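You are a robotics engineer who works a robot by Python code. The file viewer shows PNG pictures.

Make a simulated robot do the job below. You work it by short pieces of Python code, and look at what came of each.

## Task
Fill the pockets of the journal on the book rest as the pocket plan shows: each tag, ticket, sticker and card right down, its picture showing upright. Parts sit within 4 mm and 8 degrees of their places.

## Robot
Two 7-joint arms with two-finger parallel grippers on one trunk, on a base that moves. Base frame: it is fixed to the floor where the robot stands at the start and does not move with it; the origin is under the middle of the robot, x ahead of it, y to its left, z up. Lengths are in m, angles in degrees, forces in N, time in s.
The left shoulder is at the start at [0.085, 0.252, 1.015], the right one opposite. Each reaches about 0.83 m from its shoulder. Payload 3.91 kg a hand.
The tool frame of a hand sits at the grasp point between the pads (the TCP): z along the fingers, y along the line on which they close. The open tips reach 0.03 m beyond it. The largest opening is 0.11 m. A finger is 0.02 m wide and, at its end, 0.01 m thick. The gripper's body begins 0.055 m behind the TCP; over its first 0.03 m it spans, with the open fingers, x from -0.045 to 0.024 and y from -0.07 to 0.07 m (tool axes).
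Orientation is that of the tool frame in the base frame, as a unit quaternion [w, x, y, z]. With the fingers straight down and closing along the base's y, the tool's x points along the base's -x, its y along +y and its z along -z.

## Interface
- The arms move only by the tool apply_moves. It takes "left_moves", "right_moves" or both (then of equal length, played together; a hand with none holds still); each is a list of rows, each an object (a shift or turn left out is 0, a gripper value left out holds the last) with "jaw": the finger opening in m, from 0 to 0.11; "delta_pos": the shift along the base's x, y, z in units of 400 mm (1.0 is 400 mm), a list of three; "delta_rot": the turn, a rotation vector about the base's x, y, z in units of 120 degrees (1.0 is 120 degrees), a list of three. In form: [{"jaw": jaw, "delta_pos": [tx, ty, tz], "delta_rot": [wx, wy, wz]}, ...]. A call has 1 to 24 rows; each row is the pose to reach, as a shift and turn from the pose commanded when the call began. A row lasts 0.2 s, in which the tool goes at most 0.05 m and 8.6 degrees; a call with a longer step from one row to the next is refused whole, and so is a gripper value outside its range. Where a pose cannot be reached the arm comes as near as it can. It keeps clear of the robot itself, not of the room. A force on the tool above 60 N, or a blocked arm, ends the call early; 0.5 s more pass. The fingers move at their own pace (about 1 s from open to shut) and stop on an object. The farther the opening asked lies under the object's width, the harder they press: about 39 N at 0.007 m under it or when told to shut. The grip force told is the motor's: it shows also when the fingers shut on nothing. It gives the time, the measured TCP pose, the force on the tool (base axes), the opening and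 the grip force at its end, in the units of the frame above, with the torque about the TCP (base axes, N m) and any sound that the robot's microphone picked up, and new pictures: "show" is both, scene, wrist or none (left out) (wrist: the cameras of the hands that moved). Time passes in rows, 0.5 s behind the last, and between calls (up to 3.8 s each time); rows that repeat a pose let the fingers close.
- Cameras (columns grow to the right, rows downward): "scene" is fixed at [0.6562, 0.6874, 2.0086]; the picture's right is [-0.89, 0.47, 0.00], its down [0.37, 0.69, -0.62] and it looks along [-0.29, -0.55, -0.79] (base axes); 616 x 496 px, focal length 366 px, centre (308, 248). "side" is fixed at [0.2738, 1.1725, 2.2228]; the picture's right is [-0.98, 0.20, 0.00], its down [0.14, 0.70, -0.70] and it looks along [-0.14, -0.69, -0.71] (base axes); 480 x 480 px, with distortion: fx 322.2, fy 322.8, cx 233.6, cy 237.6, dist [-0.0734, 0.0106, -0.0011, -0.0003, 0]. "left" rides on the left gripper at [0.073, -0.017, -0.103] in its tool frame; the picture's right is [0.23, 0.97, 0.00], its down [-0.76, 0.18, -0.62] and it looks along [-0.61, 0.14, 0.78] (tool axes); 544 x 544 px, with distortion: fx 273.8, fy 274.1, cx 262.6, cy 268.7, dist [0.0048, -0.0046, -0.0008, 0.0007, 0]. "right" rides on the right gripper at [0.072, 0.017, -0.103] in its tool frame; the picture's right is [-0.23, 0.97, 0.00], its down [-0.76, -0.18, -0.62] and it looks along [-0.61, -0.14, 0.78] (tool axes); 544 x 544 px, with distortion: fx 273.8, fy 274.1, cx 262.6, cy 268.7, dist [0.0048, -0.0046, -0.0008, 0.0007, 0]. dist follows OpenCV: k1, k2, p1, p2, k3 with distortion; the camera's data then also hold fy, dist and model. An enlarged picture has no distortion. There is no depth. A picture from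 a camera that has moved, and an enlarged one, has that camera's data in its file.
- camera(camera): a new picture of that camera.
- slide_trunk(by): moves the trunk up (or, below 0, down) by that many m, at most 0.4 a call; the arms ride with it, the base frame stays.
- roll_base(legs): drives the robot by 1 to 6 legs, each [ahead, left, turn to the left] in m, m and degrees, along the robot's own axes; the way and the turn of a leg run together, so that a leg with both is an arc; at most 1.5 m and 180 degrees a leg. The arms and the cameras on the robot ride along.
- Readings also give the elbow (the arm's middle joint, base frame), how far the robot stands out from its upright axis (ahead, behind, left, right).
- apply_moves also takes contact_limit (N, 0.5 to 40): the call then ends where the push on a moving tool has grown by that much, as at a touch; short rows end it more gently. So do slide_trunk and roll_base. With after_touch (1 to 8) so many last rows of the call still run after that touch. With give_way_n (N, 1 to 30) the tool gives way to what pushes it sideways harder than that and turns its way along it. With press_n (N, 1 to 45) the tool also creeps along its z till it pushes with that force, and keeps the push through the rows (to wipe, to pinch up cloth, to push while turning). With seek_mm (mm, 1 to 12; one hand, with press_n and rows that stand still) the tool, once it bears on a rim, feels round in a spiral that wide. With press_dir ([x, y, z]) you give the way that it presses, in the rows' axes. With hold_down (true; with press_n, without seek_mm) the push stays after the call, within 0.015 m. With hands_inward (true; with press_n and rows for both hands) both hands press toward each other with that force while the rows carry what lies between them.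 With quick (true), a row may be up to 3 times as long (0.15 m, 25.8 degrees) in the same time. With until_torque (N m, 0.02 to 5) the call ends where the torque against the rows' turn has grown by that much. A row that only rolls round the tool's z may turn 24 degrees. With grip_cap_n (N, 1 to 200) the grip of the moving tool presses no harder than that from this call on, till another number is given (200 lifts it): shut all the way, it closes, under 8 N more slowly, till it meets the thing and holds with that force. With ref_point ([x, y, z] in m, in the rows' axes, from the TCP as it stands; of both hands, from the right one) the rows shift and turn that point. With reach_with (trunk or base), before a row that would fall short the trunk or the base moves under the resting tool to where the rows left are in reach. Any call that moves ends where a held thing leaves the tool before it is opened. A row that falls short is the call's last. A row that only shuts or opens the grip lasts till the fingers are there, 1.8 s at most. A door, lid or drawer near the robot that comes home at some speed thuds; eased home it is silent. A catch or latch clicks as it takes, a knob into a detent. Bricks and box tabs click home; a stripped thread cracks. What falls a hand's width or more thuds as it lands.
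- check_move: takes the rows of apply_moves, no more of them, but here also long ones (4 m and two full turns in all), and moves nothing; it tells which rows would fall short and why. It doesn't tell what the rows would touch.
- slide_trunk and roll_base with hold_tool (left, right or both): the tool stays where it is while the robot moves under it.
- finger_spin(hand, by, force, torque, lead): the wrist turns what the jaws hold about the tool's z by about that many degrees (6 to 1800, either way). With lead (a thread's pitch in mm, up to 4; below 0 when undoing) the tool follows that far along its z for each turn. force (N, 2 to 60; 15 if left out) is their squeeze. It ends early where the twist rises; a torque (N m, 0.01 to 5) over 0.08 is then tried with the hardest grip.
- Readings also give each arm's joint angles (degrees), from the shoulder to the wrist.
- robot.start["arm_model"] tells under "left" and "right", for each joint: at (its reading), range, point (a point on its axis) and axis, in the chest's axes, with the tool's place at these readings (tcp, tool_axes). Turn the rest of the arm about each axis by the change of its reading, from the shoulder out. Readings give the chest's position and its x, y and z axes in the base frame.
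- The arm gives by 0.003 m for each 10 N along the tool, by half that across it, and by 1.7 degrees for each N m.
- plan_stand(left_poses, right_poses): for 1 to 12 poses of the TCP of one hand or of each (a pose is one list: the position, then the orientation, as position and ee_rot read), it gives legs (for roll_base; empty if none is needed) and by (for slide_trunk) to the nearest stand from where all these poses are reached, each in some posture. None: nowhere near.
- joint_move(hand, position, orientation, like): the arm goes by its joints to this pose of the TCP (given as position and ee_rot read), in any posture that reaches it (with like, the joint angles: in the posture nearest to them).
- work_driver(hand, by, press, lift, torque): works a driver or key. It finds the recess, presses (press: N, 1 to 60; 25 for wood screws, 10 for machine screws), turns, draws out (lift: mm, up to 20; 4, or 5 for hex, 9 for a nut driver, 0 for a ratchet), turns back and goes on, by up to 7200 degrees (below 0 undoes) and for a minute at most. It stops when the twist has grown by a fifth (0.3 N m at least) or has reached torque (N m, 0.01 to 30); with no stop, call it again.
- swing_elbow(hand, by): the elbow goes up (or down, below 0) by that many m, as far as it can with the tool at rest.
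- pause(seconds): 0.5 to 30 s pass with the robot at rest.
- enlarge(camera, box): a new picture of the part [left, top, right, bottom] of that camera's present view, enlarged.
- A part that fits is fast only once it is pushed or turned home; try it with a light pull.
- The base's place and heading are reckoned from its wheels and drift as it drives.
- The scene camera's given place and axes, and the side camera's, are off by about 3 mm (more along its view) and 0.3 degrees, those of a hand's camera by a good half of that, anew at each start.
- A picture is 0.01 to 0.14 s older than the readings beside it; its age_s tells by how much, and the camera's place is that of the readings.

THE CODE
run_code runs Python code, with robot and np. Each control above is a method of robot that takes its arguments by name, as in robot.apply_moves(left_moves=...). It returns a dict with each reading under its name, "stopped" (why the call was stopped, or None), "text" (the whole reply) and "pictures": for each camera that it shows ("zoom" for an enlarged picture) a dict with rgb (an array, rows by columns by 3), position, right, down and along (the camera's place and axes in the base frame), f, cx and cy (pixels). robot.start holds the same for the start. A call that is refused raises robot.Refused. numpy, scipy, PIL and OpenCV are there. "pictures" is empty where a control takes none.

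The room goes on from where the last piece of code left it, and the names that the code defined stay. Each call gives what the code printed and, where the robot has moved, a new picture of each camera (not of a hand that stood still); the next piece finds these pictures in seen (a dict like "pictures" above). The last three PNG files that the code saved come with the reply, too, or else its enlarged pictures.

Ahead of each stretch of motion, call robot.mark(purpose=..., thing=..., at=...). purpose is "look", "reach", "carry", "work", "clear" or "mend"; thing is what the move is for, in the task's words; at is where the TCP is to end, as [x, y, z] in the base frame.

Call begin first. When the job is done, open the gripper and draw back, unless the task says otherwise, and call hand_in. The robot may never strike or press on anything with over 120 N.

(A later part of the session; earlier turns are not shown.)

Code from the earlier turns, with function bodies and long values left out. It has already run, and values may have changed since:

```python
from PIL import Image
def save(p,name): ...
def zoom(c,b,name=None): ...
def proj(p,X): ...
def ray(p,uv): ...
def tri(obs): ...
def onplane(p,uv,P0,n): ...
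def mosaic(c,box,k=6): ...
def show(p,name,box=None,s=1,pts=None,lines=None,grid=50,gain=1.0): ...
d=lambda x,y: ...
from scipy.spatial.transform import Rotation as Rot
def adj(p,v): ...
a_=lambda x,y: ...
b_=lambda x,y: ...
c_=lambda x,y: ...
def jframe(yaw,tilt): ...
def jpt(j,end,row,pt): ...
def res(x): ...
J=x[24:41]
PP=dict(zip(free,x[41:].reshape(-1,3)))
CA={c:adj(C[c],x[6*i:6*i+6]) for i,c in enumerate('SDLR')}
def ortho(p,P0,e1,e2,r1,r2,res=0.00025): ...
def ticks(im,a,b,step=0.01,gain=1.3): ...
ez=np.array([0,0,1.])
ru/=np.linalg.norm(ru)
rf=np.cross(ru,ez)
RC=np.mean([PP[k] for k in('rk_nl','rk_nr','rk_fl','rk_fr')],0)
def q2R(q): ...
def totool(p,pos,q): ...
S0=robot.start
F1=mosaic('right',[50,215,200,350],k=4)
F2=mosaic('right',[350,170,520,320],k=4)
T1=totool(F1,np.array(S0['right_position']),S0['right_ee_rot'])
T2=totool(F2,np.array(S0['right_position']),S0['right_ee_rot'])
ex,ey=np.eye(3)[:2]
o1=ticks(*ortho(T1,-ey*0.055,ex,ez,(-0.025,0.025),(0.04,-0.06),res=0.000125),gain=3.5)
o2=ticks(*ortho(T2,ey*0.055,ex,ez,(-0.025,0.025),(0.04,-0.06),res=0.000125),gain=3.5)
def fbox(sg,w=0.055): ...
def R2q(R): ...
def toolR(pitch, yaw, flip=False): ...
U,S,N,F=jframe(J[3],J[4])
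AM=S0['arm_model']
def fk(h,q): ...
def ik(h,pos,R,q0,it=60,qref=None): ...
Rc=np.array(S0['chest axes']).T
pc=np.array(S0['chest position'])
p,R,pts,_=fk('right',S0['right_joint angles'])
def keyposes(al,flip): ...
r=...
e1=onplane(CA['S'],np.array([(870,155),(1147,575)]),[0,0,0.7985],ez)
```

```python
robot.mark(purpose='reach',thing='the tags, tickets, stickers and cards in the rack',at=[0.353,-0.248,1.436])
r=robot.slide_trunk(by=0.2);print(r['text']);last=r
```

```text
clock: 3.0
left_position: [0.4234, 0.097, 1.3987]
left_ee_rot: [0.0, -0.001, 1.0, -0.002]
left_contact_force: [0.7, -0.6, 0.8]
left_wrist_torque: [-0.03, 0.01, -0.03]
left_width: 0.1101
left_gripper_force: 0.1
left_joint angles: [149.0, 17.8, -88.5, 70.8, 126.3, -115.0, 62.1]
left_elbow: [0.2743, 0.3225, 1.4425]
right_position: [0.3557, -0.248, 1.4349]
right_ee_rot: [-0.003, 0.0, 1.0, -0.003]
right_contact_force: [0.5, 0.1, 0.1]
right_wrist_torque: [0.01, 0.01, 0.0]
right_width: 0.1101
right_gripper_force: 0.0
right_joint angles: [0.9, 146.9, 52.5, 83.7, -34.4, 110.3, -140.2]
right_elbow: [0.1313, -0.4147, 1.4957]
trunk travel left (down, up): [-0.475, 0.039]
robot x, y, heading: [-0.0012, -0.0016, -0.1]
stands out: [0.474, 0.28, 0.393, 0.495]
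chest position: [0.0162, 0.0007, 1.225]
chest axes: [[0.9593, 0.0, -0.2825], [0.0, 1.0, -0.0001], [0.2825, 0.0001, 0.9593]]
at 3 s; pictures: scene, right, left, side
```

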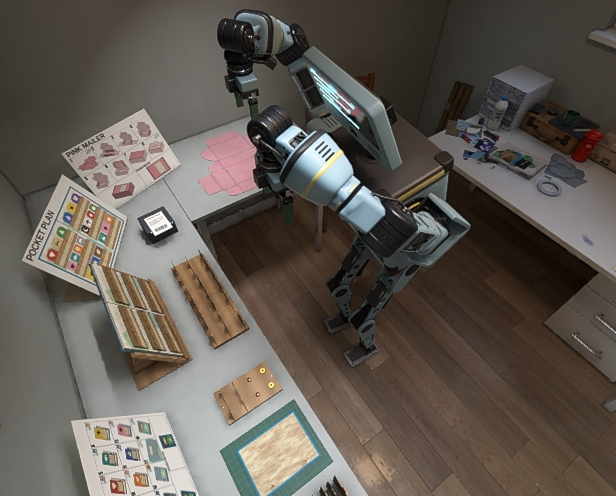

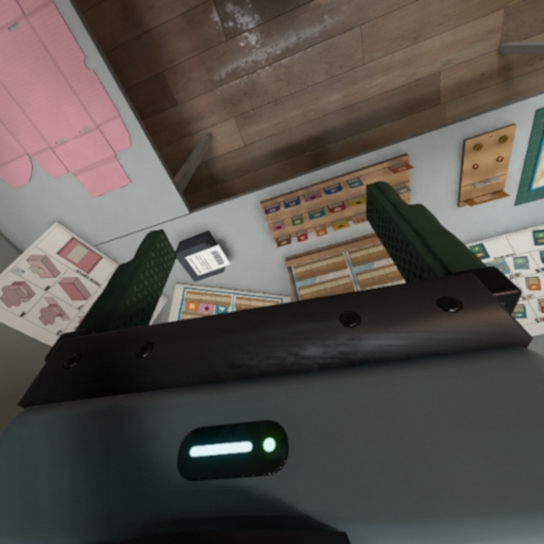

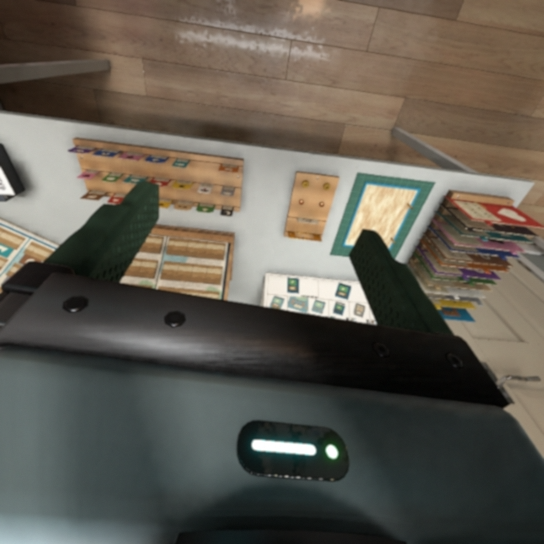

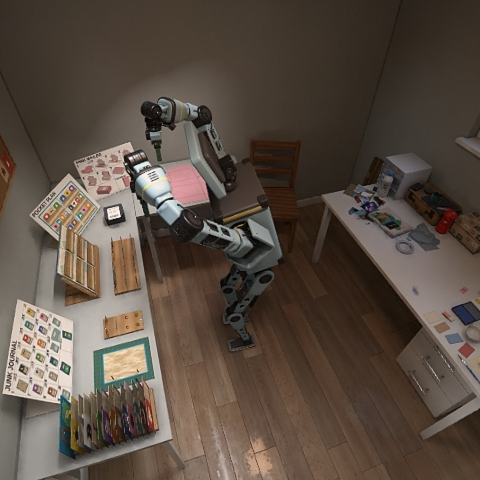

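```python
Rc=np.array(last['chest axes']).T;pc=np.array(last['chest position'])
def tostand(P,st):
    Rz=Rot.from_euler('z',st[2],degrees=True).as_matrix()
    return [(Rz.T@(p-np.array([st[0],st[1],0])),Rz.T@R) for p,R in P]
import time
for st in[(0.27,0.1,0),(0.27,0.1,10),(0.3,0.12,6),(0.27,0.15,15),(0.25,0.15,25)]:
  for al in(50,58):
    for flip in(False,True):
        P=tostand(keyposes(al,flip),st)
        r=robot.plan_stand(right_poses=[[float(v) for v in list(p)+list(R2q(R))] for p,R in P])
        out=[]
        for seed in([30,30,0,90,0,0,0],[30,40,0,90,90,60,-90],[30,40,0,90,-90,60,90],[30,40,0,90,0,60,160],[30,40,0,90,0,-60,-160],[30,40,0,90,150,60,0],[30,40,0,90,-150,60,0]):
            q=seed;ms=[];qs=[]
            for p,R in P:
                q,e,m=ik('right',Rc.T@(p-pc),Rc.T@R,q,it=40);ms.append(m if e<1e-3 else -1);qs.append(q)
            out.append((min(ms),np.ptp(qs,axis=0).max(),np.round(np.mean(qs,0)),np.round(np.ptp(qs,axis=0))))
        out.sort(key=lambda o:-o[0]+0.1*o[1]);print(st,al,flip,r['text'].replace('\n',' '),'| margin %.0f'%out[0][0],out[0][2],out[0][3])
```

```text
(0.27, 0.1, 0) 50 False legs: [[0.0, 0.0, 15.0]] by: 0.0 | margin 11 [ 37.  13. -27. 106.  21. -78.  17.] [109.  38. 106.  56.  92.  26.  93.]
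(0.27, 0.1, 0) 50 True legs: [[0.0, 0.0, 15.0]] by: 0.0 | margin 11 [  51.   39.  -59.  106.   25.  -66. -127.] [142.  56. 101.  56. 106.  54.  47.]
(0.27, 0.1, 0) 58 False legs: [[0.0, 0.0, 15.0]] by: 0.0 | margin 14 [ 29.  23. -30. 109.  12. -65.  30.] [118.  35.  78.  46.  92.  59.  41.]
(0.27, 0.1, 0) 58 True legs: [] by: 0.0 | margin 14 [  46.   38.  -57.  109.   15.  -60. -124.] [139.  49. 100.  46. 111.  52.  46.]
(0.27, 0.1, 10) 50 False legs: [] by: 0.0 | margin 7 [ 26.  27. -24. 114.  21. -73.  31.] [136.  48. 101.  47. 101.  53.  59.]
(0.27, 0.1, 10) 50 True legs: [] by: 0.0 | margin 7 [  35.   44.  -44.  114.   21.  -67. -125.] [159.  49. 112.  47. 109.  58.  48.]
(0.27, 0.1, 10) 58 False legs: [] by: 0.0 | margin 10 [ 19.  27. -21. 116.  13. -64.  32.] [130.  52.  89.  37. 103.  69.  51.]
(0.27, 0.1, 10) 58 True legs: [] by: 0.0 | margin 10 [  31.   43.  -42.  116.   11.  -61. -123.] [151.  50. 106.  37. 115.  62.  45.]
(0.3, 0.12, 6) 50 False legs: [] by: 0.0 | margin 5 [ 24.  28. -26. 117.  22. -71.  30.] [140.  46. 104.  47. 102.  56.  62.]
(0.3, 0.12, 6) 50 True legs: [] by: 0.0 | margin 5 [  34.   45.  -45.  117.   21.  -66. -125.] [163.  48. 114.  47. 112.  61.  49.]
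(0.3, 0.12, 6) 58 False legs: [[-0.075, 0.0, 0.0], [0.0, 0.0, 15.0]] by: 0.0 | margin 8 [ 17.  28. -22. 118.  15. -62.  32.] [134.  51.  91.  37. 104.  74.  52.]
(0.3, 0.12, 6) 58 True legs: [[0.0, 0.0, -15.0]] by: 0.0 | margin 8 [  30.   44.  -43.  118.   10.  -60. -123.] [155.  47. 108.  37. 118.  67.  46.]
(0.27, 0.15, 15) 50 False legs: [] by: 0.0 | margin -1 [  13.    1.   17.  119. -154.   82.  159.] [104.  54.  65.  53.  43.  76.  30.]
(0.27, 0.15, 15) 50 True legs: [] by: 0.0 | margin -1 [ 22. -12.  30. 118.  -6. -80. 152.] [126.  23.  76.  52. 101.  69.  51.]
(0.27, 0.15, 15) 58 False legs: [[0.0, 0.075, 0.0]] by: 0.0 | margin 4 [  8.  34. -11. 119.  20. -57.  31.] [139.  70.  92.  42. 106.  82.  55.]
(0.27, 0.15, 15) 58 True legs: [[0.0, 0.075, 0.0]] by: 0.0 | margin 4 [  16.   50.  -28.  119.   12.  -55. -124.] [155.  61. 108.  42. 120.  76.  47.]
(0.25, 0.15, 25) 50 False legs: [[-0.075, -0.075, 0.0]] by: 0.0 | margin -1 [   9.    3.   28.  121. -151.   82.  160.] [100.  63.  66.  50.  49.  77.  31.]
(0.25, 0.15, 25) 50 True legs: [[-0.075, -0.075, 0.0]] by: 0.0 | margin -1 [ -34.   71.   20.  120.   23.  -52. -117.] [ 68. 106.  73.  50. 125.  72.  85.]
(0.25, 0.15, 25) 58 False legs: [[-0.075, 0.0, 0.0]] by: 0.0 | margin -1 [   5.    1.   29.  122. -149.   71.  156.] [97. 61. 64. 42. 61. 90. 39.]
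(0.25, 0.15, 25) 58 True legs: [[-0.075, 0.0, 0.0]] by: 0.0 | margin 2 [ -36.   66.   20.  121.   15.  -46. -116.] [ 60. 112.  75.  41. 127.  71.  94.]
at 3 s; pictures: scene, side
```

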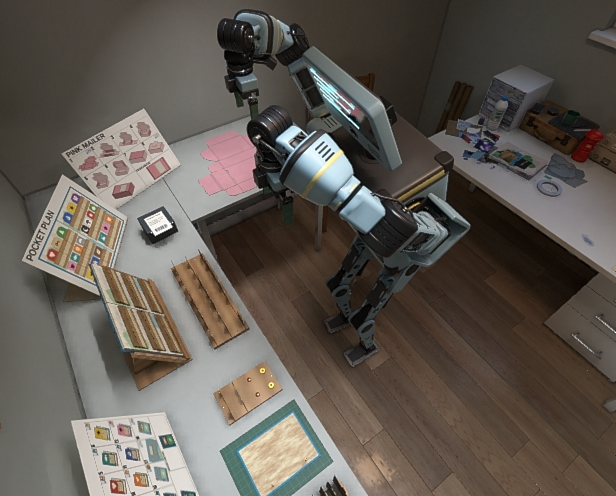

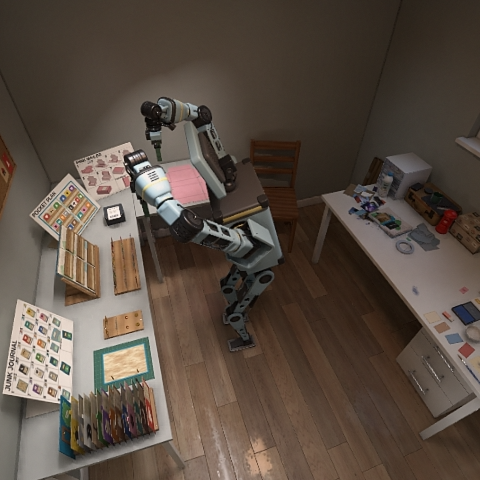

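```python
for st in[(x_,y_,t_) for x_ in(0.17,0.2,0.23,0.26) for y_ in(0.06,0.12) for t_ in(0,7,14)]:
    al=52;P=tostand(keyposes(al,False),st)
    r=robot.plan_stand(right_poses=[[float(v) for v in list(p)+list(R2q(R))] for p,R in P])
    bad=[]
    if 'legs: []' not in r['text'] or 'by: 0.0' not in r['text']:
        for i,(p,R) in enumerate(P):
            t=robot.plan_stand(right_poses=[[float(v) for v in list(p)+list(R2q(R))]])['text']
            if 'legs: []' not in t or 'by: 0.0' not in t: bad.append(i)
    q=[30,30,0,90,0,-60,20];ms=[];qs=[]
    for p,R in P:
        q,e,m=ik('right',Rc.T@(p-pc),Rc.T@R,q,it=40);ms.append(m if e<1e-3 else -1);qs.append(q)
    qs=np.array(qs);print(st,r['text'].replace('\n',' '),bad,'margin %.0f'%min(ms),'elbow',qs[:,3].min().round(),qs[:,3].max().round())
```

```text
(0.17, 0.06, 0) legs: [[0.075, 0.0, 0.0], [0.0, 0.0, 15.0]] by: 0.0 [4, 5, 6, 7] margin 10 elbow 22.0 123.0
(0.17, 0.06, 7) legs: [[0.075, 0.0, 0.0], [0.0, 0.0, 15.0]] by: 0.0 [4, 5, 6, 7] margin 17 elbow 48.0 127.0
(0.17, 0.06, 14) legs: [[0.075, 0.0, 0.0]] by: 0.0 [5, 7] margin 14 elbow 62.0 130.0
(0.17, 0.12, 0) legs: [[0.075, 0.0, 0.0], [0.0, 0.0, 15.0]] by: 0.0 [4, 5, 6, 7] margin 20 elbow 31.0 124.0
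(0.17, 0.12, 7) legs: [[0.075, 0.0, 0.0]] by: 0.0 [4, 5, 6, 7] margin 15 elbow 51.0 129.0
(0.17, 0.12, 14) legs: [[0.075, 0.0, 0.0]] by: 0.0 [5, 7] margin 11 elbow 63.0 133.0
(0.2, 0.06, 0) legs: [[0.075, 0.0, 0.0], [0.0, 0.0, 15.0]] by: 0.0 [4, 5, 6, 7] margin 17 elbow 46.0 127.0
(0.2, 0.06, 7) legs: [[0.075, 0.0, 0.0]] by: 0.0 [5, 6, 7] margin 13 elbow 61.0 131.0
(0.2, 0.06, 14) legs: [[0.075, 0.0, 0.0]] by: 0.0 [5, 7] margin 11 elbow 73.0 133.0
(0.2, 0.12, 0) legs: [[0.075, 0.0, 0.0], [0.0, 0.0, 15.0]] by: 0.0 [4, 5, 6, 7] margin 16 elbow 51.0 128.0
(0.2, 0.12, 7) legs: [[0.075, 0.0, 0.0]] by: 0.0 [5, 7] margin 12 elbow 64.0 132.0
(0.2, 0.12, 14) legs: [[0.075, 0.0, 0.0]] by: 0.0 [5, 7] margin 9 elbow 74.0 135.0
(0.23, 0.06, 0) legs: [[0.075, 0.0, 0.0]] by: 0.0 [5, 6, 7] margin 13 elbow 60.0 131.0
(0.23, 0.06, 7) legs: [[0.075, 0.0, 0.0]] by: 0.0 [5, 7] margin 10 elbow 72.0 134.0
(0.23, 0.06, 14) legs: [] by: 0.0 [] margin 8 elbow 82.0 136.0
(0.23, 0.12, 0) legs: [[0.0, 0.0, 15.0]] by: 0.0 [5, 7] margin 13 elbow 64.0 131.0
(0.23, 0.12, 7) legs: [[0.0, 0.0, 15.0]] by: 0.0 [5, 7] margin 10 elbow 75.0 134.0
(0.23, 0.12, 14) legs: [] by: 0.0 [] margin 6 elbow 83.0 138.0
(0.26, 0.06, 0) legs: [[0.0, 0.0, 15.0]] by: 0.0 [5, 7] margin 9 elbow 71.0 135.0
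(0.26, 0.06, 7) legs: [] by: 0.0 [] margin 7 elbow 81.0 137.0
(0.26, 0.06, 14) legs: [] by: 0.0 [] margin 5 elbow 90.0 139.0
(0.26, 0.12, 0) legs: [[0.0, 0.0, 15.0]] by: 0.0 [2, 5, 7] margin 10 elbow 75.0 134.0
(0.26, 0.12, 7) legs: [] by: 0.0 [] margin 7 elbow 84.0 137.0
(0.26, 0.12, 14) legs: [] by: 0.0 [] margin 5 elbow 92.0 139.0
at 3 s; pictures: scene, side
```

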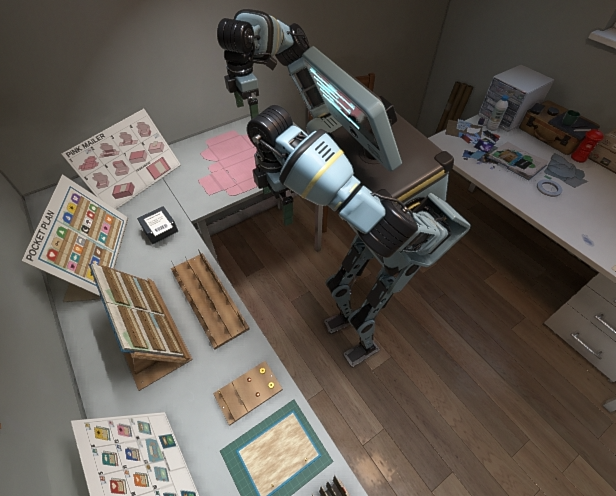

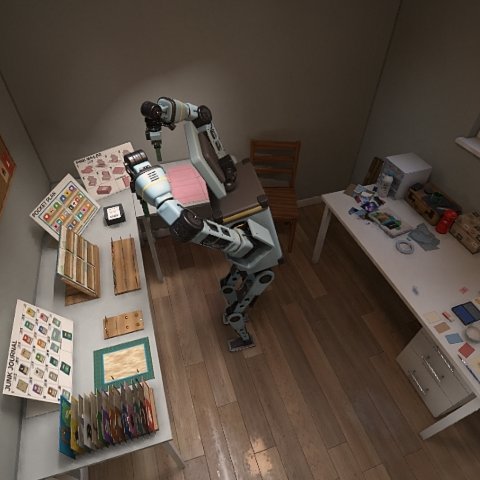

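```python
robot.mark(purpose='reach',thing='the tags, tickets, stickers and cards in the rack',at=[0.613,-0.103,1.435])
v=Rot.from_euler('z',-3.5,degrees=True).apply([0.231,0.101,0])
r=robot.roll_base(legs=[[float(v[0]),float(v[1]),7.0]]);print(r['text']);last=r
```

```text
clock: 5.4
left_position: [0.6364, 0.2489, 1.4001]
left_ee_rot: [0.002, -0.062, 0.998, -0.002]
left_contact_force: [0.9, 0.1, -0.3]
left_wrist_torque: [-0.05, -0.01, 0.04]
left_width: 0.1101
left_gripper_force: 0.1
left_joint angles: [149.1, 17.8, -88.4, 70.9, 126.4, -115.0, 62.2]
left_elbow: [0.4588, 0.457, 1.4412]
right_position: [0.6128, -0.1005, 1.4366]
right_ee_rot: [0.0, -0.062, 0.998, -0.001]
right_contact_force: [0.4, -0.3, 0.5]
right_wrist_torque: [-0.02, -0.02, 0.04]
right_width: 0.1101
right_gripper_force: 0.0
right_joint angles: [1.1, 146.9, 52.6, 83.7, -34.4, 110.4, -140.2]
right_elbow: [0.4086, -0.2958, 1.4962]
trunk travel left (down, up): [-0.474, 0.04]
robot x, y, heading: [0.2328, 0.1063, 6.9]
stands out: [0.47, 0.28, 0.393, 0.495]
chest position: [0.2461, 0.1032, 1.2258]
chest axes: [[0.9525, 0.1172, -0.281], [-0.1221, 0.9925, 0.0002], [0.2789, 0.0341, 0.9597]]
at 5 s; pictures: scene, right, left, side
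```

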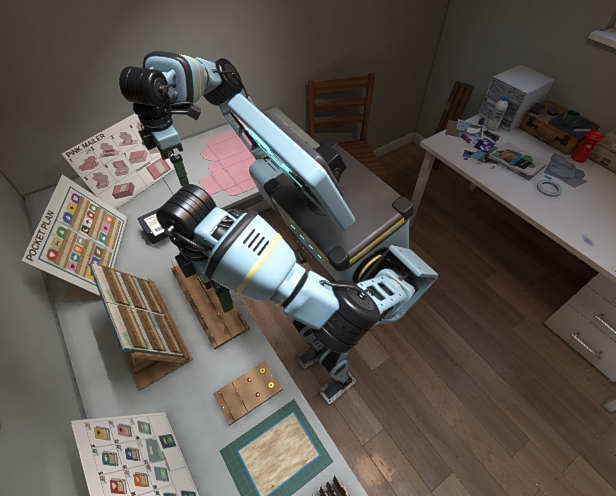

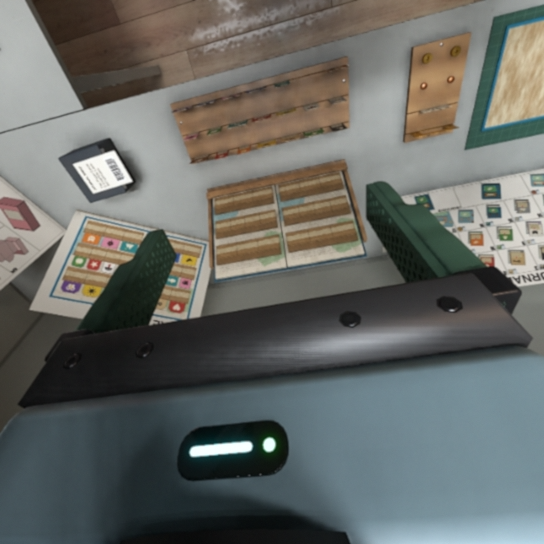

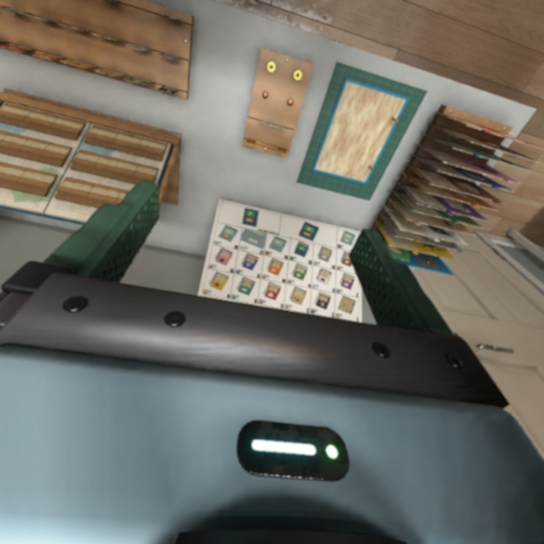

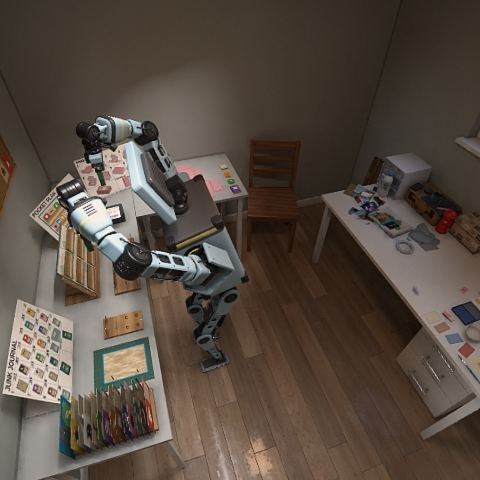

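```python
V={}
V['r1']=mosaic('right',[160,45,380,290],k=5);V['l1']=mosaic('left',[0,0,205,235],k=5)
READ={'r1':last,'l1':last}
def jlines(j):
    L=[]
    for row in range(3):
        for e0,e1 in((0,1),(2,3)):
            L.append([jpt(j,e0,row,'C'),jpt(j,e1,row,'C'),jpt(j,e1,row,'D'),jpt(j,e0,row,'D'),jpt(j,e0,row,'C')])
            L.append([jpt(j,e0,row,'B'),jpt(j,e1,row,'B')])
    return L
rl=[[PP[k] for k in('rk_nl','rk_nr','rk_fr','rk_fl','rk_nl')]]
show(V['r1'],'a',lines=jlines(J)+rl,pts=[PP['scrA'],PP['scrB']],gain=1.2);show(V['l1'],'b',lines=jlines(J)+rl,pts=[PP['scrA'],PP['scrB']],gain=1.2)
for k in('r1','l1'):
    h='right' if k[0]=='r' else 'left';t=totool(V[k],np.array(last[h+'_position']),last[h+'_ee_rot']);print(t['position'],t['along'],t['right'])
```

```text
[ 0.073   0.0146 -0.1036] [-0.6052 -0.1436  0.783 ] [-0.2286  0.9735  0.0018]
[ 0.0738 -0.0167 -0.1022] [-0.6062  0.141   0.7828] [0.2268 0.9739 0.0003]
at 5 s; pictures: a.png, b.png
```

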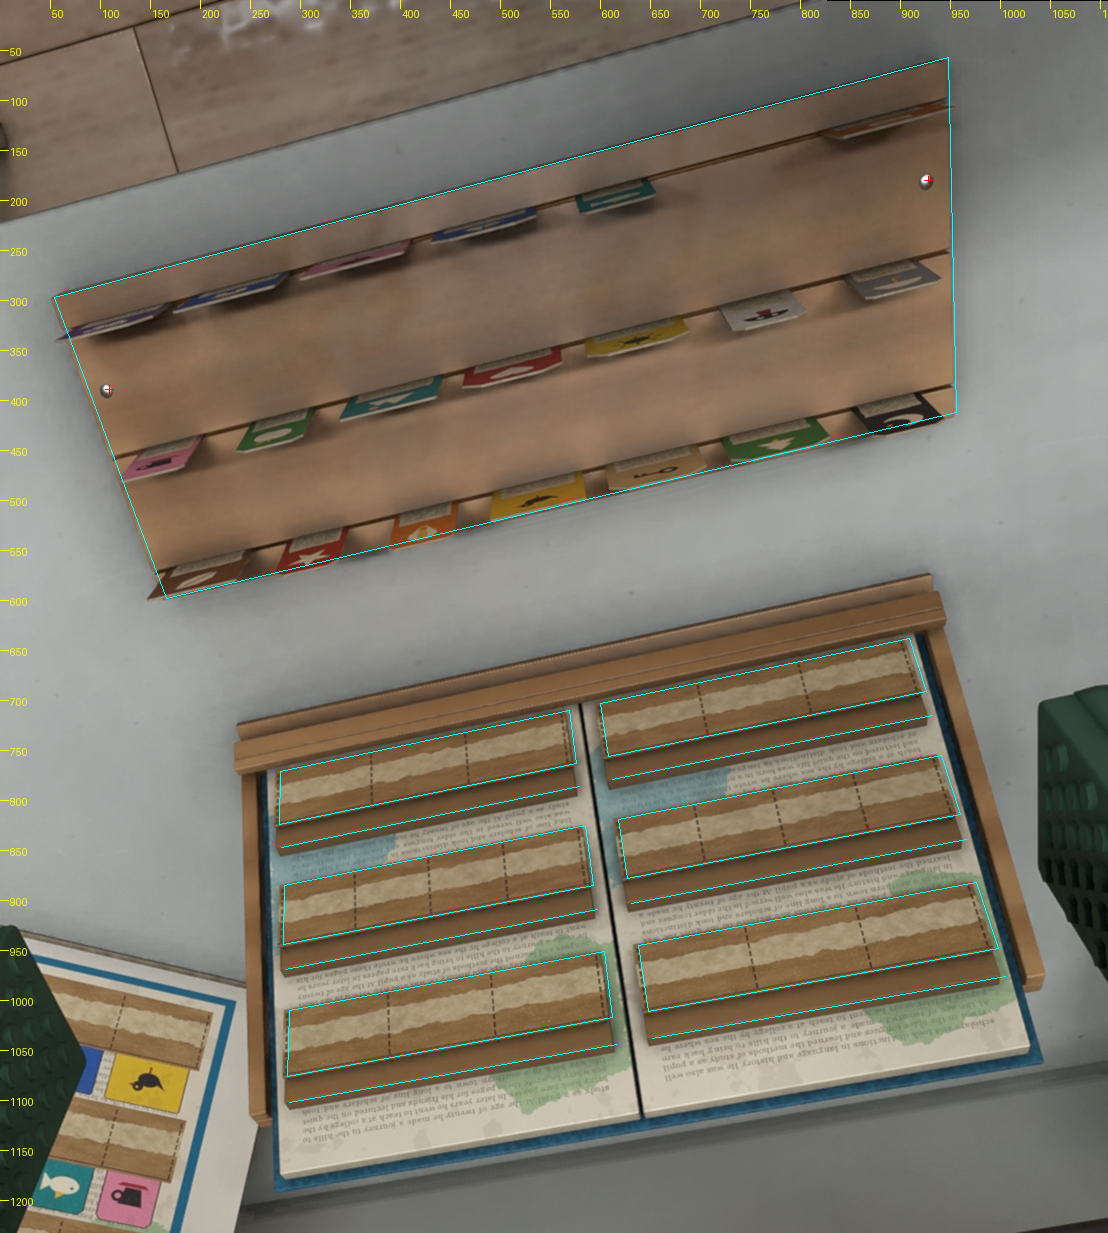

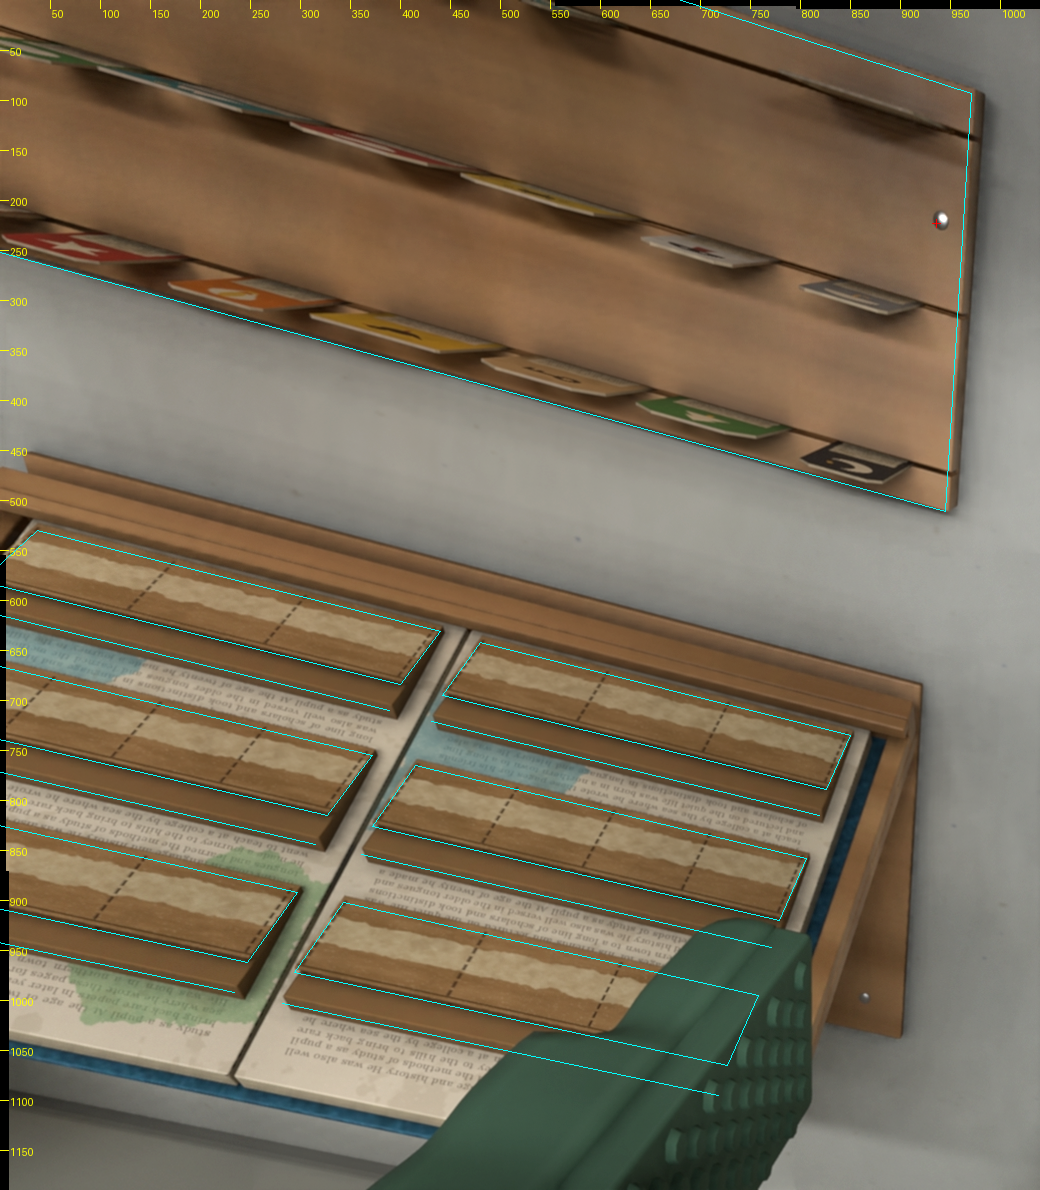

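```python
show(F1,'a',box=[410,30,530,190],s=5,gain=3,grid=10);show(F2,'b',box=[40,30,160,230],s=4,gain=3,grid=10)
Rc=np.array(last['chest axes']).T;pc=np.array(last['chest position'])
q0=np.array(last['right_joint angles'])
AL=52
for tgt in[RC+ru*0.168+rf*-0.075+ez*0.14, RC+ru*0.10+rf*-0.075+ez*0.16]:
    R=toolR(AL,6.4)
    for seed in([20,30,-25,125,10,-60,30],[20,60,-25,125,10,-60,30]):
        q1,e,m=ik('right',Rc.T@(tgt-pc),Rc.T@R,seed,it=40,qref=np.array(seed,float));print(tgt,q1.round(),e,m)
        for t in np.linspace(0,1,7):
            p,Rt,pts,_=fk('right',q0+(q1-q0)*t);print('   ',pc+Rc@p,(Rc@Rt)[:,2].round(2),pc+Rc@pts[3])
```

```text
[0.564  0.047  0.9546] [  8.   8. -48. 143. -37. -91.  34.] 5.063415537762112e-16 0.5238939484235345
    [ 0.6125 -0.1017  1.4365] [-0. -0. -1.] [ 0.4092 -0.2937  1.4969]
    [ 0.7079 -0.1779  1.3408] [ 0.22  0.51 -0.83] [ 0.3999 -0.4007  1.4079]
    [ 0.7662 -0.2251  1.2211] [ 0.5   0.74 -0.45] [ 0.3787 -0.4621  1.2832]
    [ 0.7789 -0.2225  1.095 ] [ 0.78  0.62 -0.12] [ 0.3506 -0.4655  1.1449]
    [ 0.7457 -0.1637  0.991 ] [ 0.95  0.3  -0.05] [ 0.321  -0.4098  1.0184]
    [ 0.6712 -0.0625  0.9382] [ 0.96  0.06 -0.27] [ 0.2942 -0.3056  0.9273]
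    [0.564  0.047  0.9546] [ 0.78  0.09 -0.62] [ 0.273 -0.173  0.888]
[0.564  0.047  0.9546] [ 14.  13. -52. 143. -35. -96.  41.] 3.68936203817263e-16 0.5244572013609456
    [ 0.6125 -0.1017  1.4365] [-0. -0. -1.] [ 0.4092 -0.2937  1.4969]
    [ 0.7082 -0.1756  1.3464] [ 0.23  0.51 -0.83] [ 0.3973 -0.3983  1.4126]
    [ 0.7698 -0.2244  1.2338] [ 0.53  0.72 -0.45] [ 0.3781 -0.4601  1.2932]
    [ 0.7871 -0.2252  1.1107] [ 0.8   0.6  -0.11] [ 0.3568 -0.4674  1.1587]
    [ 0.7568 -0.1676  1.0038] [ 0.96  0.29 -0.05] [ 0.3376 -0.4182  1.0329]
    [ 0.68   -0.0638  0.9448] [ 0.96  0.06 -0.28] [ 0.322  -0.3218  0.938 ]
    [0.564  0.047  0.9546] [ 0.78  0.09 -0.62] [ 0.3096 -0.196   0.8902]
[ 0.5716 -0.0205  0.9746] [  7.  19. -38. 144. -24. -94.  34.] 0.06806957355287047 0.0
    [ 0.6125 -0.1017  1.4365] [-0. -0. -1.] [ 0.4092 -0.2937  1.4969]
    [ 0.7022 -0.1588  1.3541] [ 0.21  0.53 -0.82] [ 0.4012 -0.3934  1.4167]
    [ 0.7647 -0.2045  1.2606] [ 0.5   0.76 -0.42] [ 0.3828 -0.4558  1.3052]
    [ 0.7889 -0.2279  1.1517] [ 0.79  0.61 -0.08] [ 0.3577 -0.4704  1.1788]
    [ 0.7658 -0.209   1.0355] [ 0.97  0.25 -0.04] [ 0.3301 -0.4342  1.0571]
    [ 0.693  -0.1349  0.9433] [ 0.95 -0.02 -0.32] [ 0.3038 -0.3531  0.9592]
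    [ 0.5793 -0.0268  0.916 ] [ 0.71 -0.01 -0.7 ] [ 0.2815 -0.2402  0.9003]
[ 0.5716 -0.0205  0.9746] [ 14.  26. -43. 144. -22. -97.  43.] 0.06671338131085329 0.0
    [ 0.6125 -0.1017  1.4365] [-0. -0. -1.] [ 0.4092 -0.2937  1.4969]
    [ 0.7021 -0.1563  1.3588] [ 0.22  0.52 -0.83] [ 0.3986 -0.3899  1.4225]
    [ 0.7668 -0.2026  1.2711] [ 0.52  0.74 -0.43] [ 0.3818 -0.4523  1.3181]
    [ 0.7945 -0.2283  1.1656] [ 0.8   0.59 -0.09] [ 0.363  -0.4712  1.1977]
    [ 0.7744 -0.2105  1.0487] [ 0.97  0.24 -0.05] [ 0.3454 -0.4433  1.0787]
    [ 0.7019 -0.1368  0.9527] [ 0.95 -0.02 -0.32] [ 0.3307 -0.3728  0.9785]
    [ 0.5838 -0.0322  0.9192] [ 0.72 -0.03 -0.69] [ 0.319  -0.2705  0.9115]
at 5 s; pictures: a.png, b.png
```

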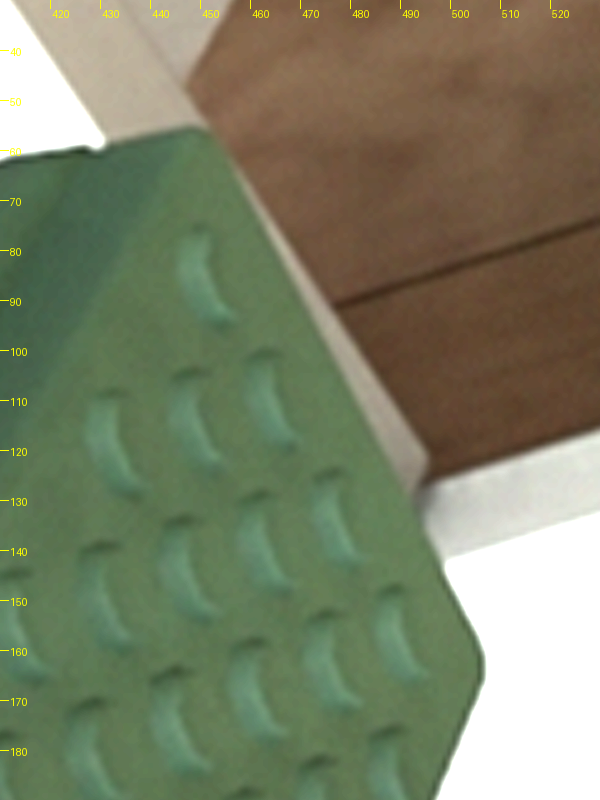

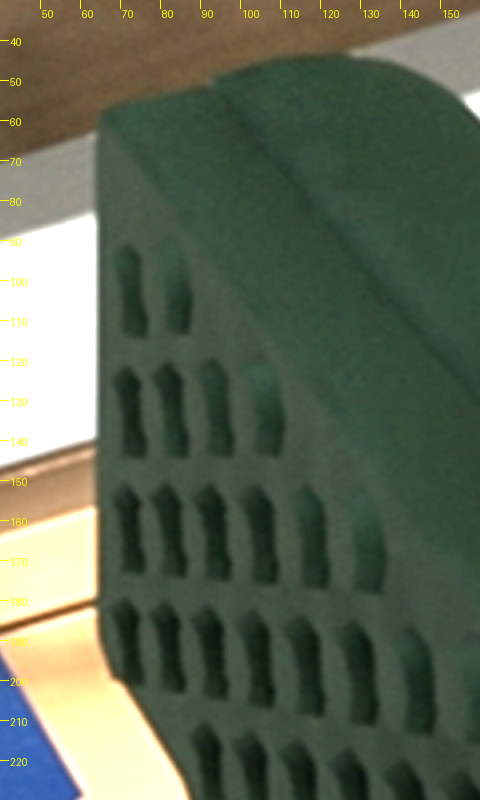

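```python
def wr(tip,pitch): return tip-toolR(pitch,6.4)[:,2]*0.215
sh=pc+Rc@np.array([0.02,-0.252,0]);print(sh)
for al in(52,60,65):
  for dz,dx in((0,0),(0.035,-0.012),(0,-0.05)):
    s_=sh+np.array([dx,0,dz]);o=[]
    g=RC+rf*-0.055+ez*0.043
    for tip,pt in[(g,al),(g-toolR(al,6.4)[:,2]*0.02,al),(g+ez*0.025,al),(g+ez*0.05+rf*0.025,al-5),(g+ez*0.08+rf*0.055,al-10),(J[:3]+U*0.14+S*0.26+N*0.012,al-20),(J[:3]-U*0.14+S*0.26+N*0.012,al-20)]:
        o.append(np.linalg.norm(wr(tip,pt)-s_))
    print(al,dz,dx,np.round(o,3))
g=RC+rf*-0.055+ez*0.043
for tip,pt in[(g,60),(g+ez*0.025,60),(g+ez*0.05+rf*0.025,55),(g+ez*0.08+rf*0.055,50)]:
    R=toolR(pt,6.4);p=tip-R[:,2]*0.025
    R0=q2R(last['right_ee_rot'])
    c=robot.check_move(right_moves=[dict(delta_pos=list(map(float,(p-last['right_position'])/0.4)),delta_rot=list(map(float,Rot.from_matrix(R@R0.T).as_rotvec(degrees=True)/120)))])
    print(c['text'],[k for k in c]);print('  ',robot.plan_stand(right_poses=[[float(v) for v in list(p)+list(R2q(R))]])['text'].replace('\n',' '))
```

```text
[ 0.2959 -0.1446  1.2201]
52 0 0 [0.269 0.25  0.248 0.242 0.251 0.544 0.546]
52 0.035 -0.012 [0.305 0.287 0.284 0.275 0.28  0.554 0.557]
52 0 -0.05 [0.298 0.278 0.279 0.28  0.296 0.591 0.596]
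60 0 0 [0.283 0.266 0.26  0.246 0.245 0.519 0.522]
60 0.035 -0.012 [0.319 0.303 0.297 0.281 0.276 0.531 0.534]
60 0 -0.05 [0.308 0.29  0.287 0.28  0.287 0.566 0.572]
65 0 0 [0.294 0.28  0.271 0.252 0.246 0.506 0.509]
65 0.035 -0.012 [0.331 0.317 0.308 0.288 0.278 0.518 0.522]
65 0 -0.05 [0.317 0.301 0.296 0.284 0.285 0.553 0.558]
right hand would fall short: row 1 (row 1: joint 4 at its end (1 is at the shoulder); short by 0.314 m and 33.0 degrees; another posture of the arm reaches the last pose; with reach_with the robot looks for a place from which the rows are in reach) ['stopped', 'text', 'right hand would fall short', 'pictures']
   legs: [] by: 0.0
right hand would fall short: row 1 (row 1: joint 4 at its end (1 is at the shoulder); short by 0.294 m and 32.0 degrees; another posture of the arm reaches the last pose; with reach_with the robot looks for a place from which the rows are in reach) ['stopped', 'text', 'right hand would fall short', 'pictures']
   legs: [] by: 0.0
right hand would fall short: row 1 (row 1: joint 4 at its end (1 is at the shoulder); short by 0.251 m and 27.0 degrees; the last pose is in reach with the trunk moved by -0.45 m; with reach_with the robot looks for a place from which the rows are in reach) ['stopped', 'text', 'right hand would fall short', 'pictures']
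   legs: [[-0.075, 0.0, 0.0]] by: 0.0
right hand would fall short: row 1 (row 1: joint 4 at its end (1 is at the shoulder); short by 0.192 m and 20.0 degrees; the last pose is in reach with the trunk moved by -0.4 m; with reach_with the robot looks for a place from which the rows are in reach) ['stopped', 'text', 'right hand would fall short', 'pictures']
   legs: [[0.0, 0.075, 0.0]] by: 0.0
at 5 s; pictures: scene, side
```

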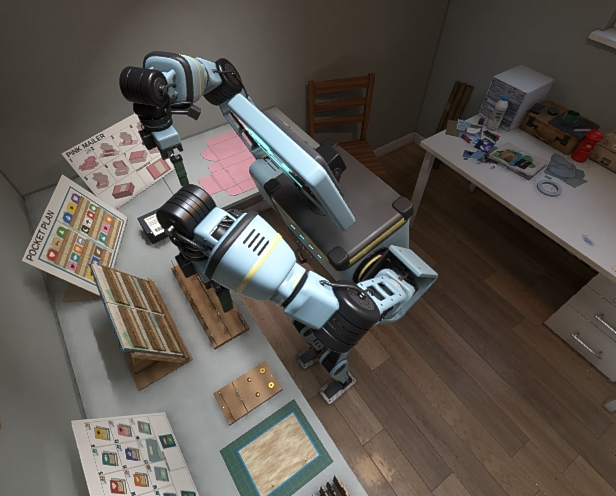

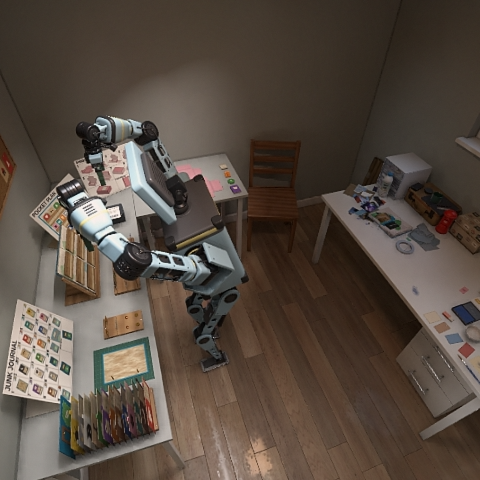

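```python
def okp(p,R):
    t=robot.plan_stand(right_poses=[[float(v) for v in list(p)+list(R2q(R))]])['text'];return 'legs: []' in t and 'by: 0.0' in t
for al in(58,62):
  for sft in([0.012,0,-0.037],[0.05,0.006,0]):
    bad=[]
    for u in(-0.168,-0.056,0,0.056,0.168):
        g=RC+rf*-0.055+ez*0.043+ru*u
        for i,(tip,pt) in enumerate([(g,al),(g-toolR(al,6.4)[:,2]*0.025,al),(g+ez*0.025,al),(g+ez*0.05+rf*0.025,al-4),(g+ez*0.08+rf*0.055,al-8)]):
            R=toolR(pt,6.4)
            if not okp(tip-R[:,2]*0.025+np.array(sft),R): bad.append((u,i))
    for u in(-0.14,0,0.14):
        for s in(0.07,0.17,0.26):
            R=toolR(al-20,6.4)
            if not okp(J[:3]+U*u+S*s+N*0.012-R[:,2]*0.025+np.array(sft),R): bad.append(('J',u,s))
    print(al,sft,bad)
```

```text
58 [0.012, 0, -0.037] [('J', -0.14, 0.26), ('J', 0, 0.26), ('J', 0.14, 0.26)]
58 [0.05, 0.006, 0] [('J', -0.14, 0.17), ('J', -0.14, 0.26), ('J', 0, 0.26), ('J', 0.14, 0.17), ('J', 0.14, 0.26)]
62 [0.012, 0, -0.037] [('J', -0.14, 0.26), ('J', 0.14, 0.26)]
62 [0.05, 0.006, 0] [('J', -0.14, 0.17), ('J', -0.14, 0.26), ('J', 0, 0.26), ('J', 0.14, 0.17), ('J', 0.14, 0.26)]
at 5 s; pictures: scene, side
```

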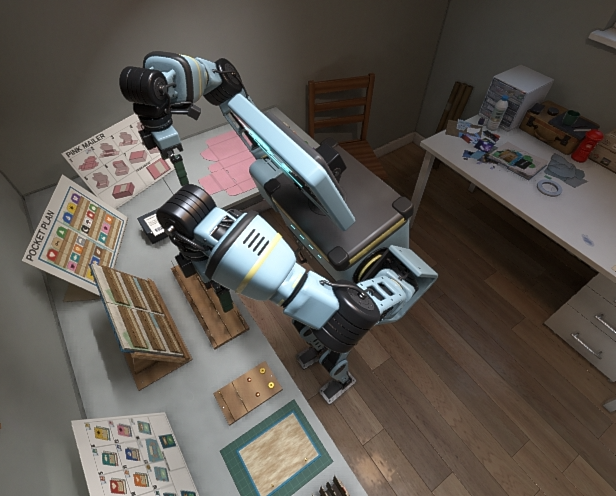

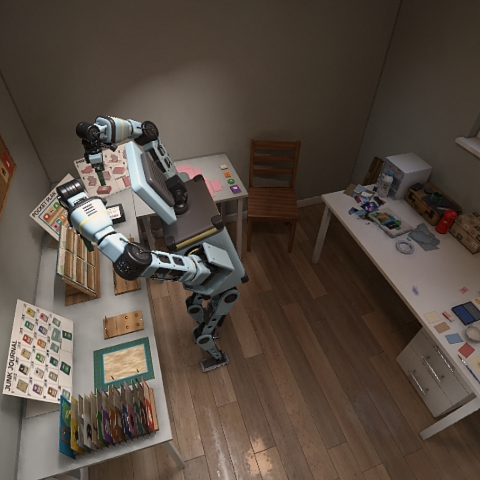

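```python
R0=q2R(last['right_ee_rot'])
for u in(-0.14,0.14):
    R=toolR(40,6.4);p=J[:3]+U*u+S*0.27+N*0.012-R[:,2]*0.025+np.array([0.012,0,-0.037])
    c=robot.check_move(right_moves=[dict(delta_pos=list(map(float,(p-last['right_position'])/0.4)),delta_rot=list(map(float,Rot.from_matrix(R@R0.T).as_rotvec(degrees=True)/120)))])
    print(p,c['text'])
```

```text
[ 0.9482 -0.2201  1.0624] every row is in reach
[0.9175 0.0582 1.0624] right hand would fall short: row 1 (row 1: joint 2 at its end (1 is at the shoulder); short by 0.138 m and 11.0 degrees; another posture of the arm reaches the last pose; with reach_with the robot looks for a place from which the rows are in reach)
at 5 s; pictures: scene, side
```

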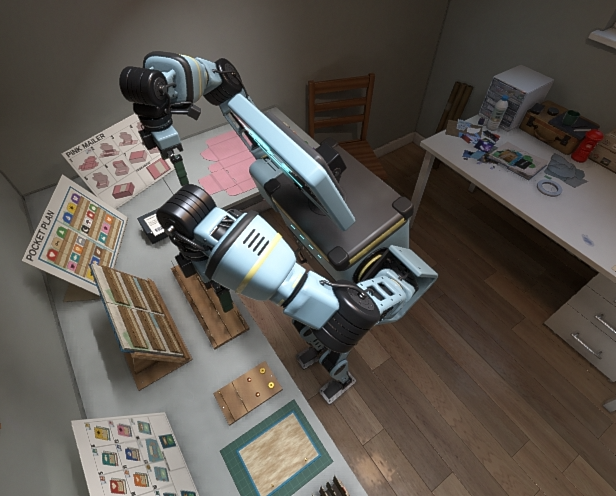

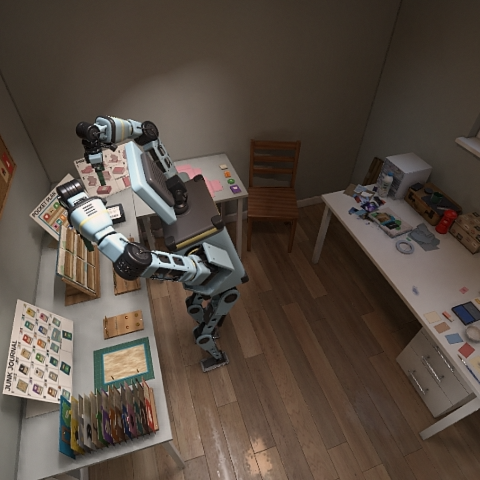

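```python
robot.mark(purpose='reach',thing='the cat card in the rack',at=[0.613,-0.10,1.473])
r=robot.slide_trunk(by=0.037);print(r['text']);last=r
Rc=np.array(last['chest axes']).T;pc=np.array(last['chest position']);q0=np.array(last['right_joint angles'])
AL=60
for tgt,pt in[(np.array([0.64,0.02,1.0]),55),(np.array([0.68,0.0,1.02]),50)]:
    R=toolR(pt,6.4)
    for seed in([20,45,-40,130,-10,-80,45],):
        q1,e,m=ik('right',Rc.T@(tgt-pc),Rc.T@R,seed,it=40,qref=np.array(seed,float));print(tgt,q1.round(),e,m)
        for t in np.linspace(0,1,9):
            p,Rt,pts,_=fk('right',q0+(q1-q0)*t);print('   ',pc+Rc@p,(Rc@Rt)[:,2].round(2),'elbow',pc+Rc@pts[3],'cam',pc+Rc@(p+Rt@[0.073,0.017,-0.103]))
```

```text
clock: 6.5
left_position: [0.6398, 0.2493, 1.435]
left_ee_rot: [0.003, -0.062, 0.998, -0.002]
left_contact_force: [0.4, 0.9, 0.5]
left_wrist_torque: [-0.01, -0.01, 0.01]
left_width: 0.1101
left_gripper_force: 0.0
left_joint angles: [140.6, 14.9, -91.0, 63.6, 124.4, -115.3, 56.5]
left_elbow: [0.4421, 0.4379, 1.4776]
right_position: [0.6152, -0.1015, 1.4714]
right_ee_rot: [-0.002, -0.062, 0.998, -0.002]
right_contact_force: [-0.4, 0.7, 0.2]
right_wrist_torque: [-0.01, 0.0, 0.02]
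right_width: 0.1101
right_gripper_force: 0.1
right_joint angles: [-15.3, 146.8, 61.0, 78.2, -40.2, 113.8, -138.9]
right_elbow: [0.418, -0.29, 1.5181]
trunk travel left (down, up): [-0.511, 0.003]
robot x, y, heading: [0.2332, 0.1064, 6.9]
stands out: [0.474, 0.28, 0.377, 0.493]
chest position: [0.2187, 0.0998, 1.2591]
chest axes: [[0.9822, 0.1209, -0.1439], [-0.1222, 0.9925, 0.0002], [0.1428, 0.0174, 0.9896]]
[0.64 0.02 1.  ] [ 24.  24. -47. 135. -15. -92.  49.] 5.792511260667021e-16 9.10898523781907
    [ 0.6136 -0.1015  1.4716] [-0.01 -0.   -1.  ] elbow [ 0.4182 -0.2911  1.5187] cam [ 0.5396 -0.0932  1.575 ]
    [ 0.6727 -0.1556  1.4317] [ 0.19  0.4  -0.9 ] elbow [ 0.3922 -0.3695  1.474 ] cam [ 0.5961 -0.1492  1.5334]
    [ 0.7247 -0.2089  1.387 ] [ 0.42  0.66 -0.62] elbow [ 0.3669 -0.4297  1.4068] cam [ 0.657  -0.2211  1.4942]
    [ 0.7653 -0.2546  1.3291] [ 0.65  0.71 -0.27] elbow [ 0.3474 -0.4658  1.323 ] cam [ 0.7049 -0.3067  1.4285]
    [ 0.7909 -0.2788  1.2523] [ 0.84  0.54 -0.  ] elbow [ 0.3375 -0.474   1.2306] cam [ 0.7273 -0.3701  1.3144]
    [ 0.7975 -0.264   1.1609] [0.96 0.28 0.07] elbow [ 0.3386 -0.4532  1.1394] cam [ 0.7188 -0.3639  1.1674]
    [ 0.7789 -0.1993  1.073 ] [ 1.    0.07 -0.06] elbow [ 0.3495 -0.4053  1.0588] cam [ 0.6785 -0.2701  1.0393]
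    [ 0.7274 -0.0938  1.0138] [ 0.95  0.01 -0.32] elbow [ 0.3671 -0.335   0.9972] cam [ 0.6077 -0.121   0.9799]
    [0.64 0.02 1.  ] [ 0.81  0.09 -0.57] elbow [ 0.3863 -0.2489  0.9599] cam [0.5127 0.0228 0.9993]
[0.68 0.   1.02] [ 31.  25. -40. 132.  -0. -95.  47.] 5.072067747492997e-16 12.44930573706452
    [ 0.6136 -0.1015  1.4716] [-0.01 -0.   -1.  ] elbow [ 0.4182 -0.2911  1.5187] cam [ 0.5396 -0.0932  1.575 ]
    [ 0.6666 -0.1483  1.4458] [ 0.2   0.43 -0.88] elbow [ 0.3886 -0.3689  1.4765] cam [ 0.5879 -0.1469  1.546 ]
    [ 0.7168 -0.1999  1.4225] [ 0.44  0.71 -0.55] elbow [ 0.3619 -0.4289  1.4114] cam [ 0.6435 -0.2204  1.5247]
    [ 0.7603 -0.255   1.386 ] [ 0.68  0.72 -0.15] elbow [ 0.3441 -0.4652  1.3293] cam [ 0.6916 -0.3152  1.4748]
    [ 0.7938 -0.2974  1.3205] [0.86 0.5  0.13] elbow [ 0.3389 -0.4742  1.2387] cam [ 0.7211 -0.3912  1.3665]
    [ 0.8127 -0.2991  1.2252] [0.97 0.19 0.16] elbow [ 0.3476 -0.4548  1.1496] cam [ 0.7263 -0.3922  1.2159]
    [ 0.8076 -0.2393  1.1222] [ 1.   -0.01 -0.05] elbow [ 0.3681 -0.4085  1.0719] cam [ 0.7017 -0.2974  1.0816]
    [ 0.7655 -0.126   1.0463] [ 0.93 -0.02 -0.37] elbow [ 0.3961 -0.3398  1.0138] cam [ 0.6428 -0.1441  1.0174]
    [ 0.68 -0.    1.02] [ 0.76  0.09 -0.64] elbow [ 0.425  -0.255   0.9806] cam [0.5531 0.0028 1.0303]
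at 7 s; pictures: scene, right, left, side
```

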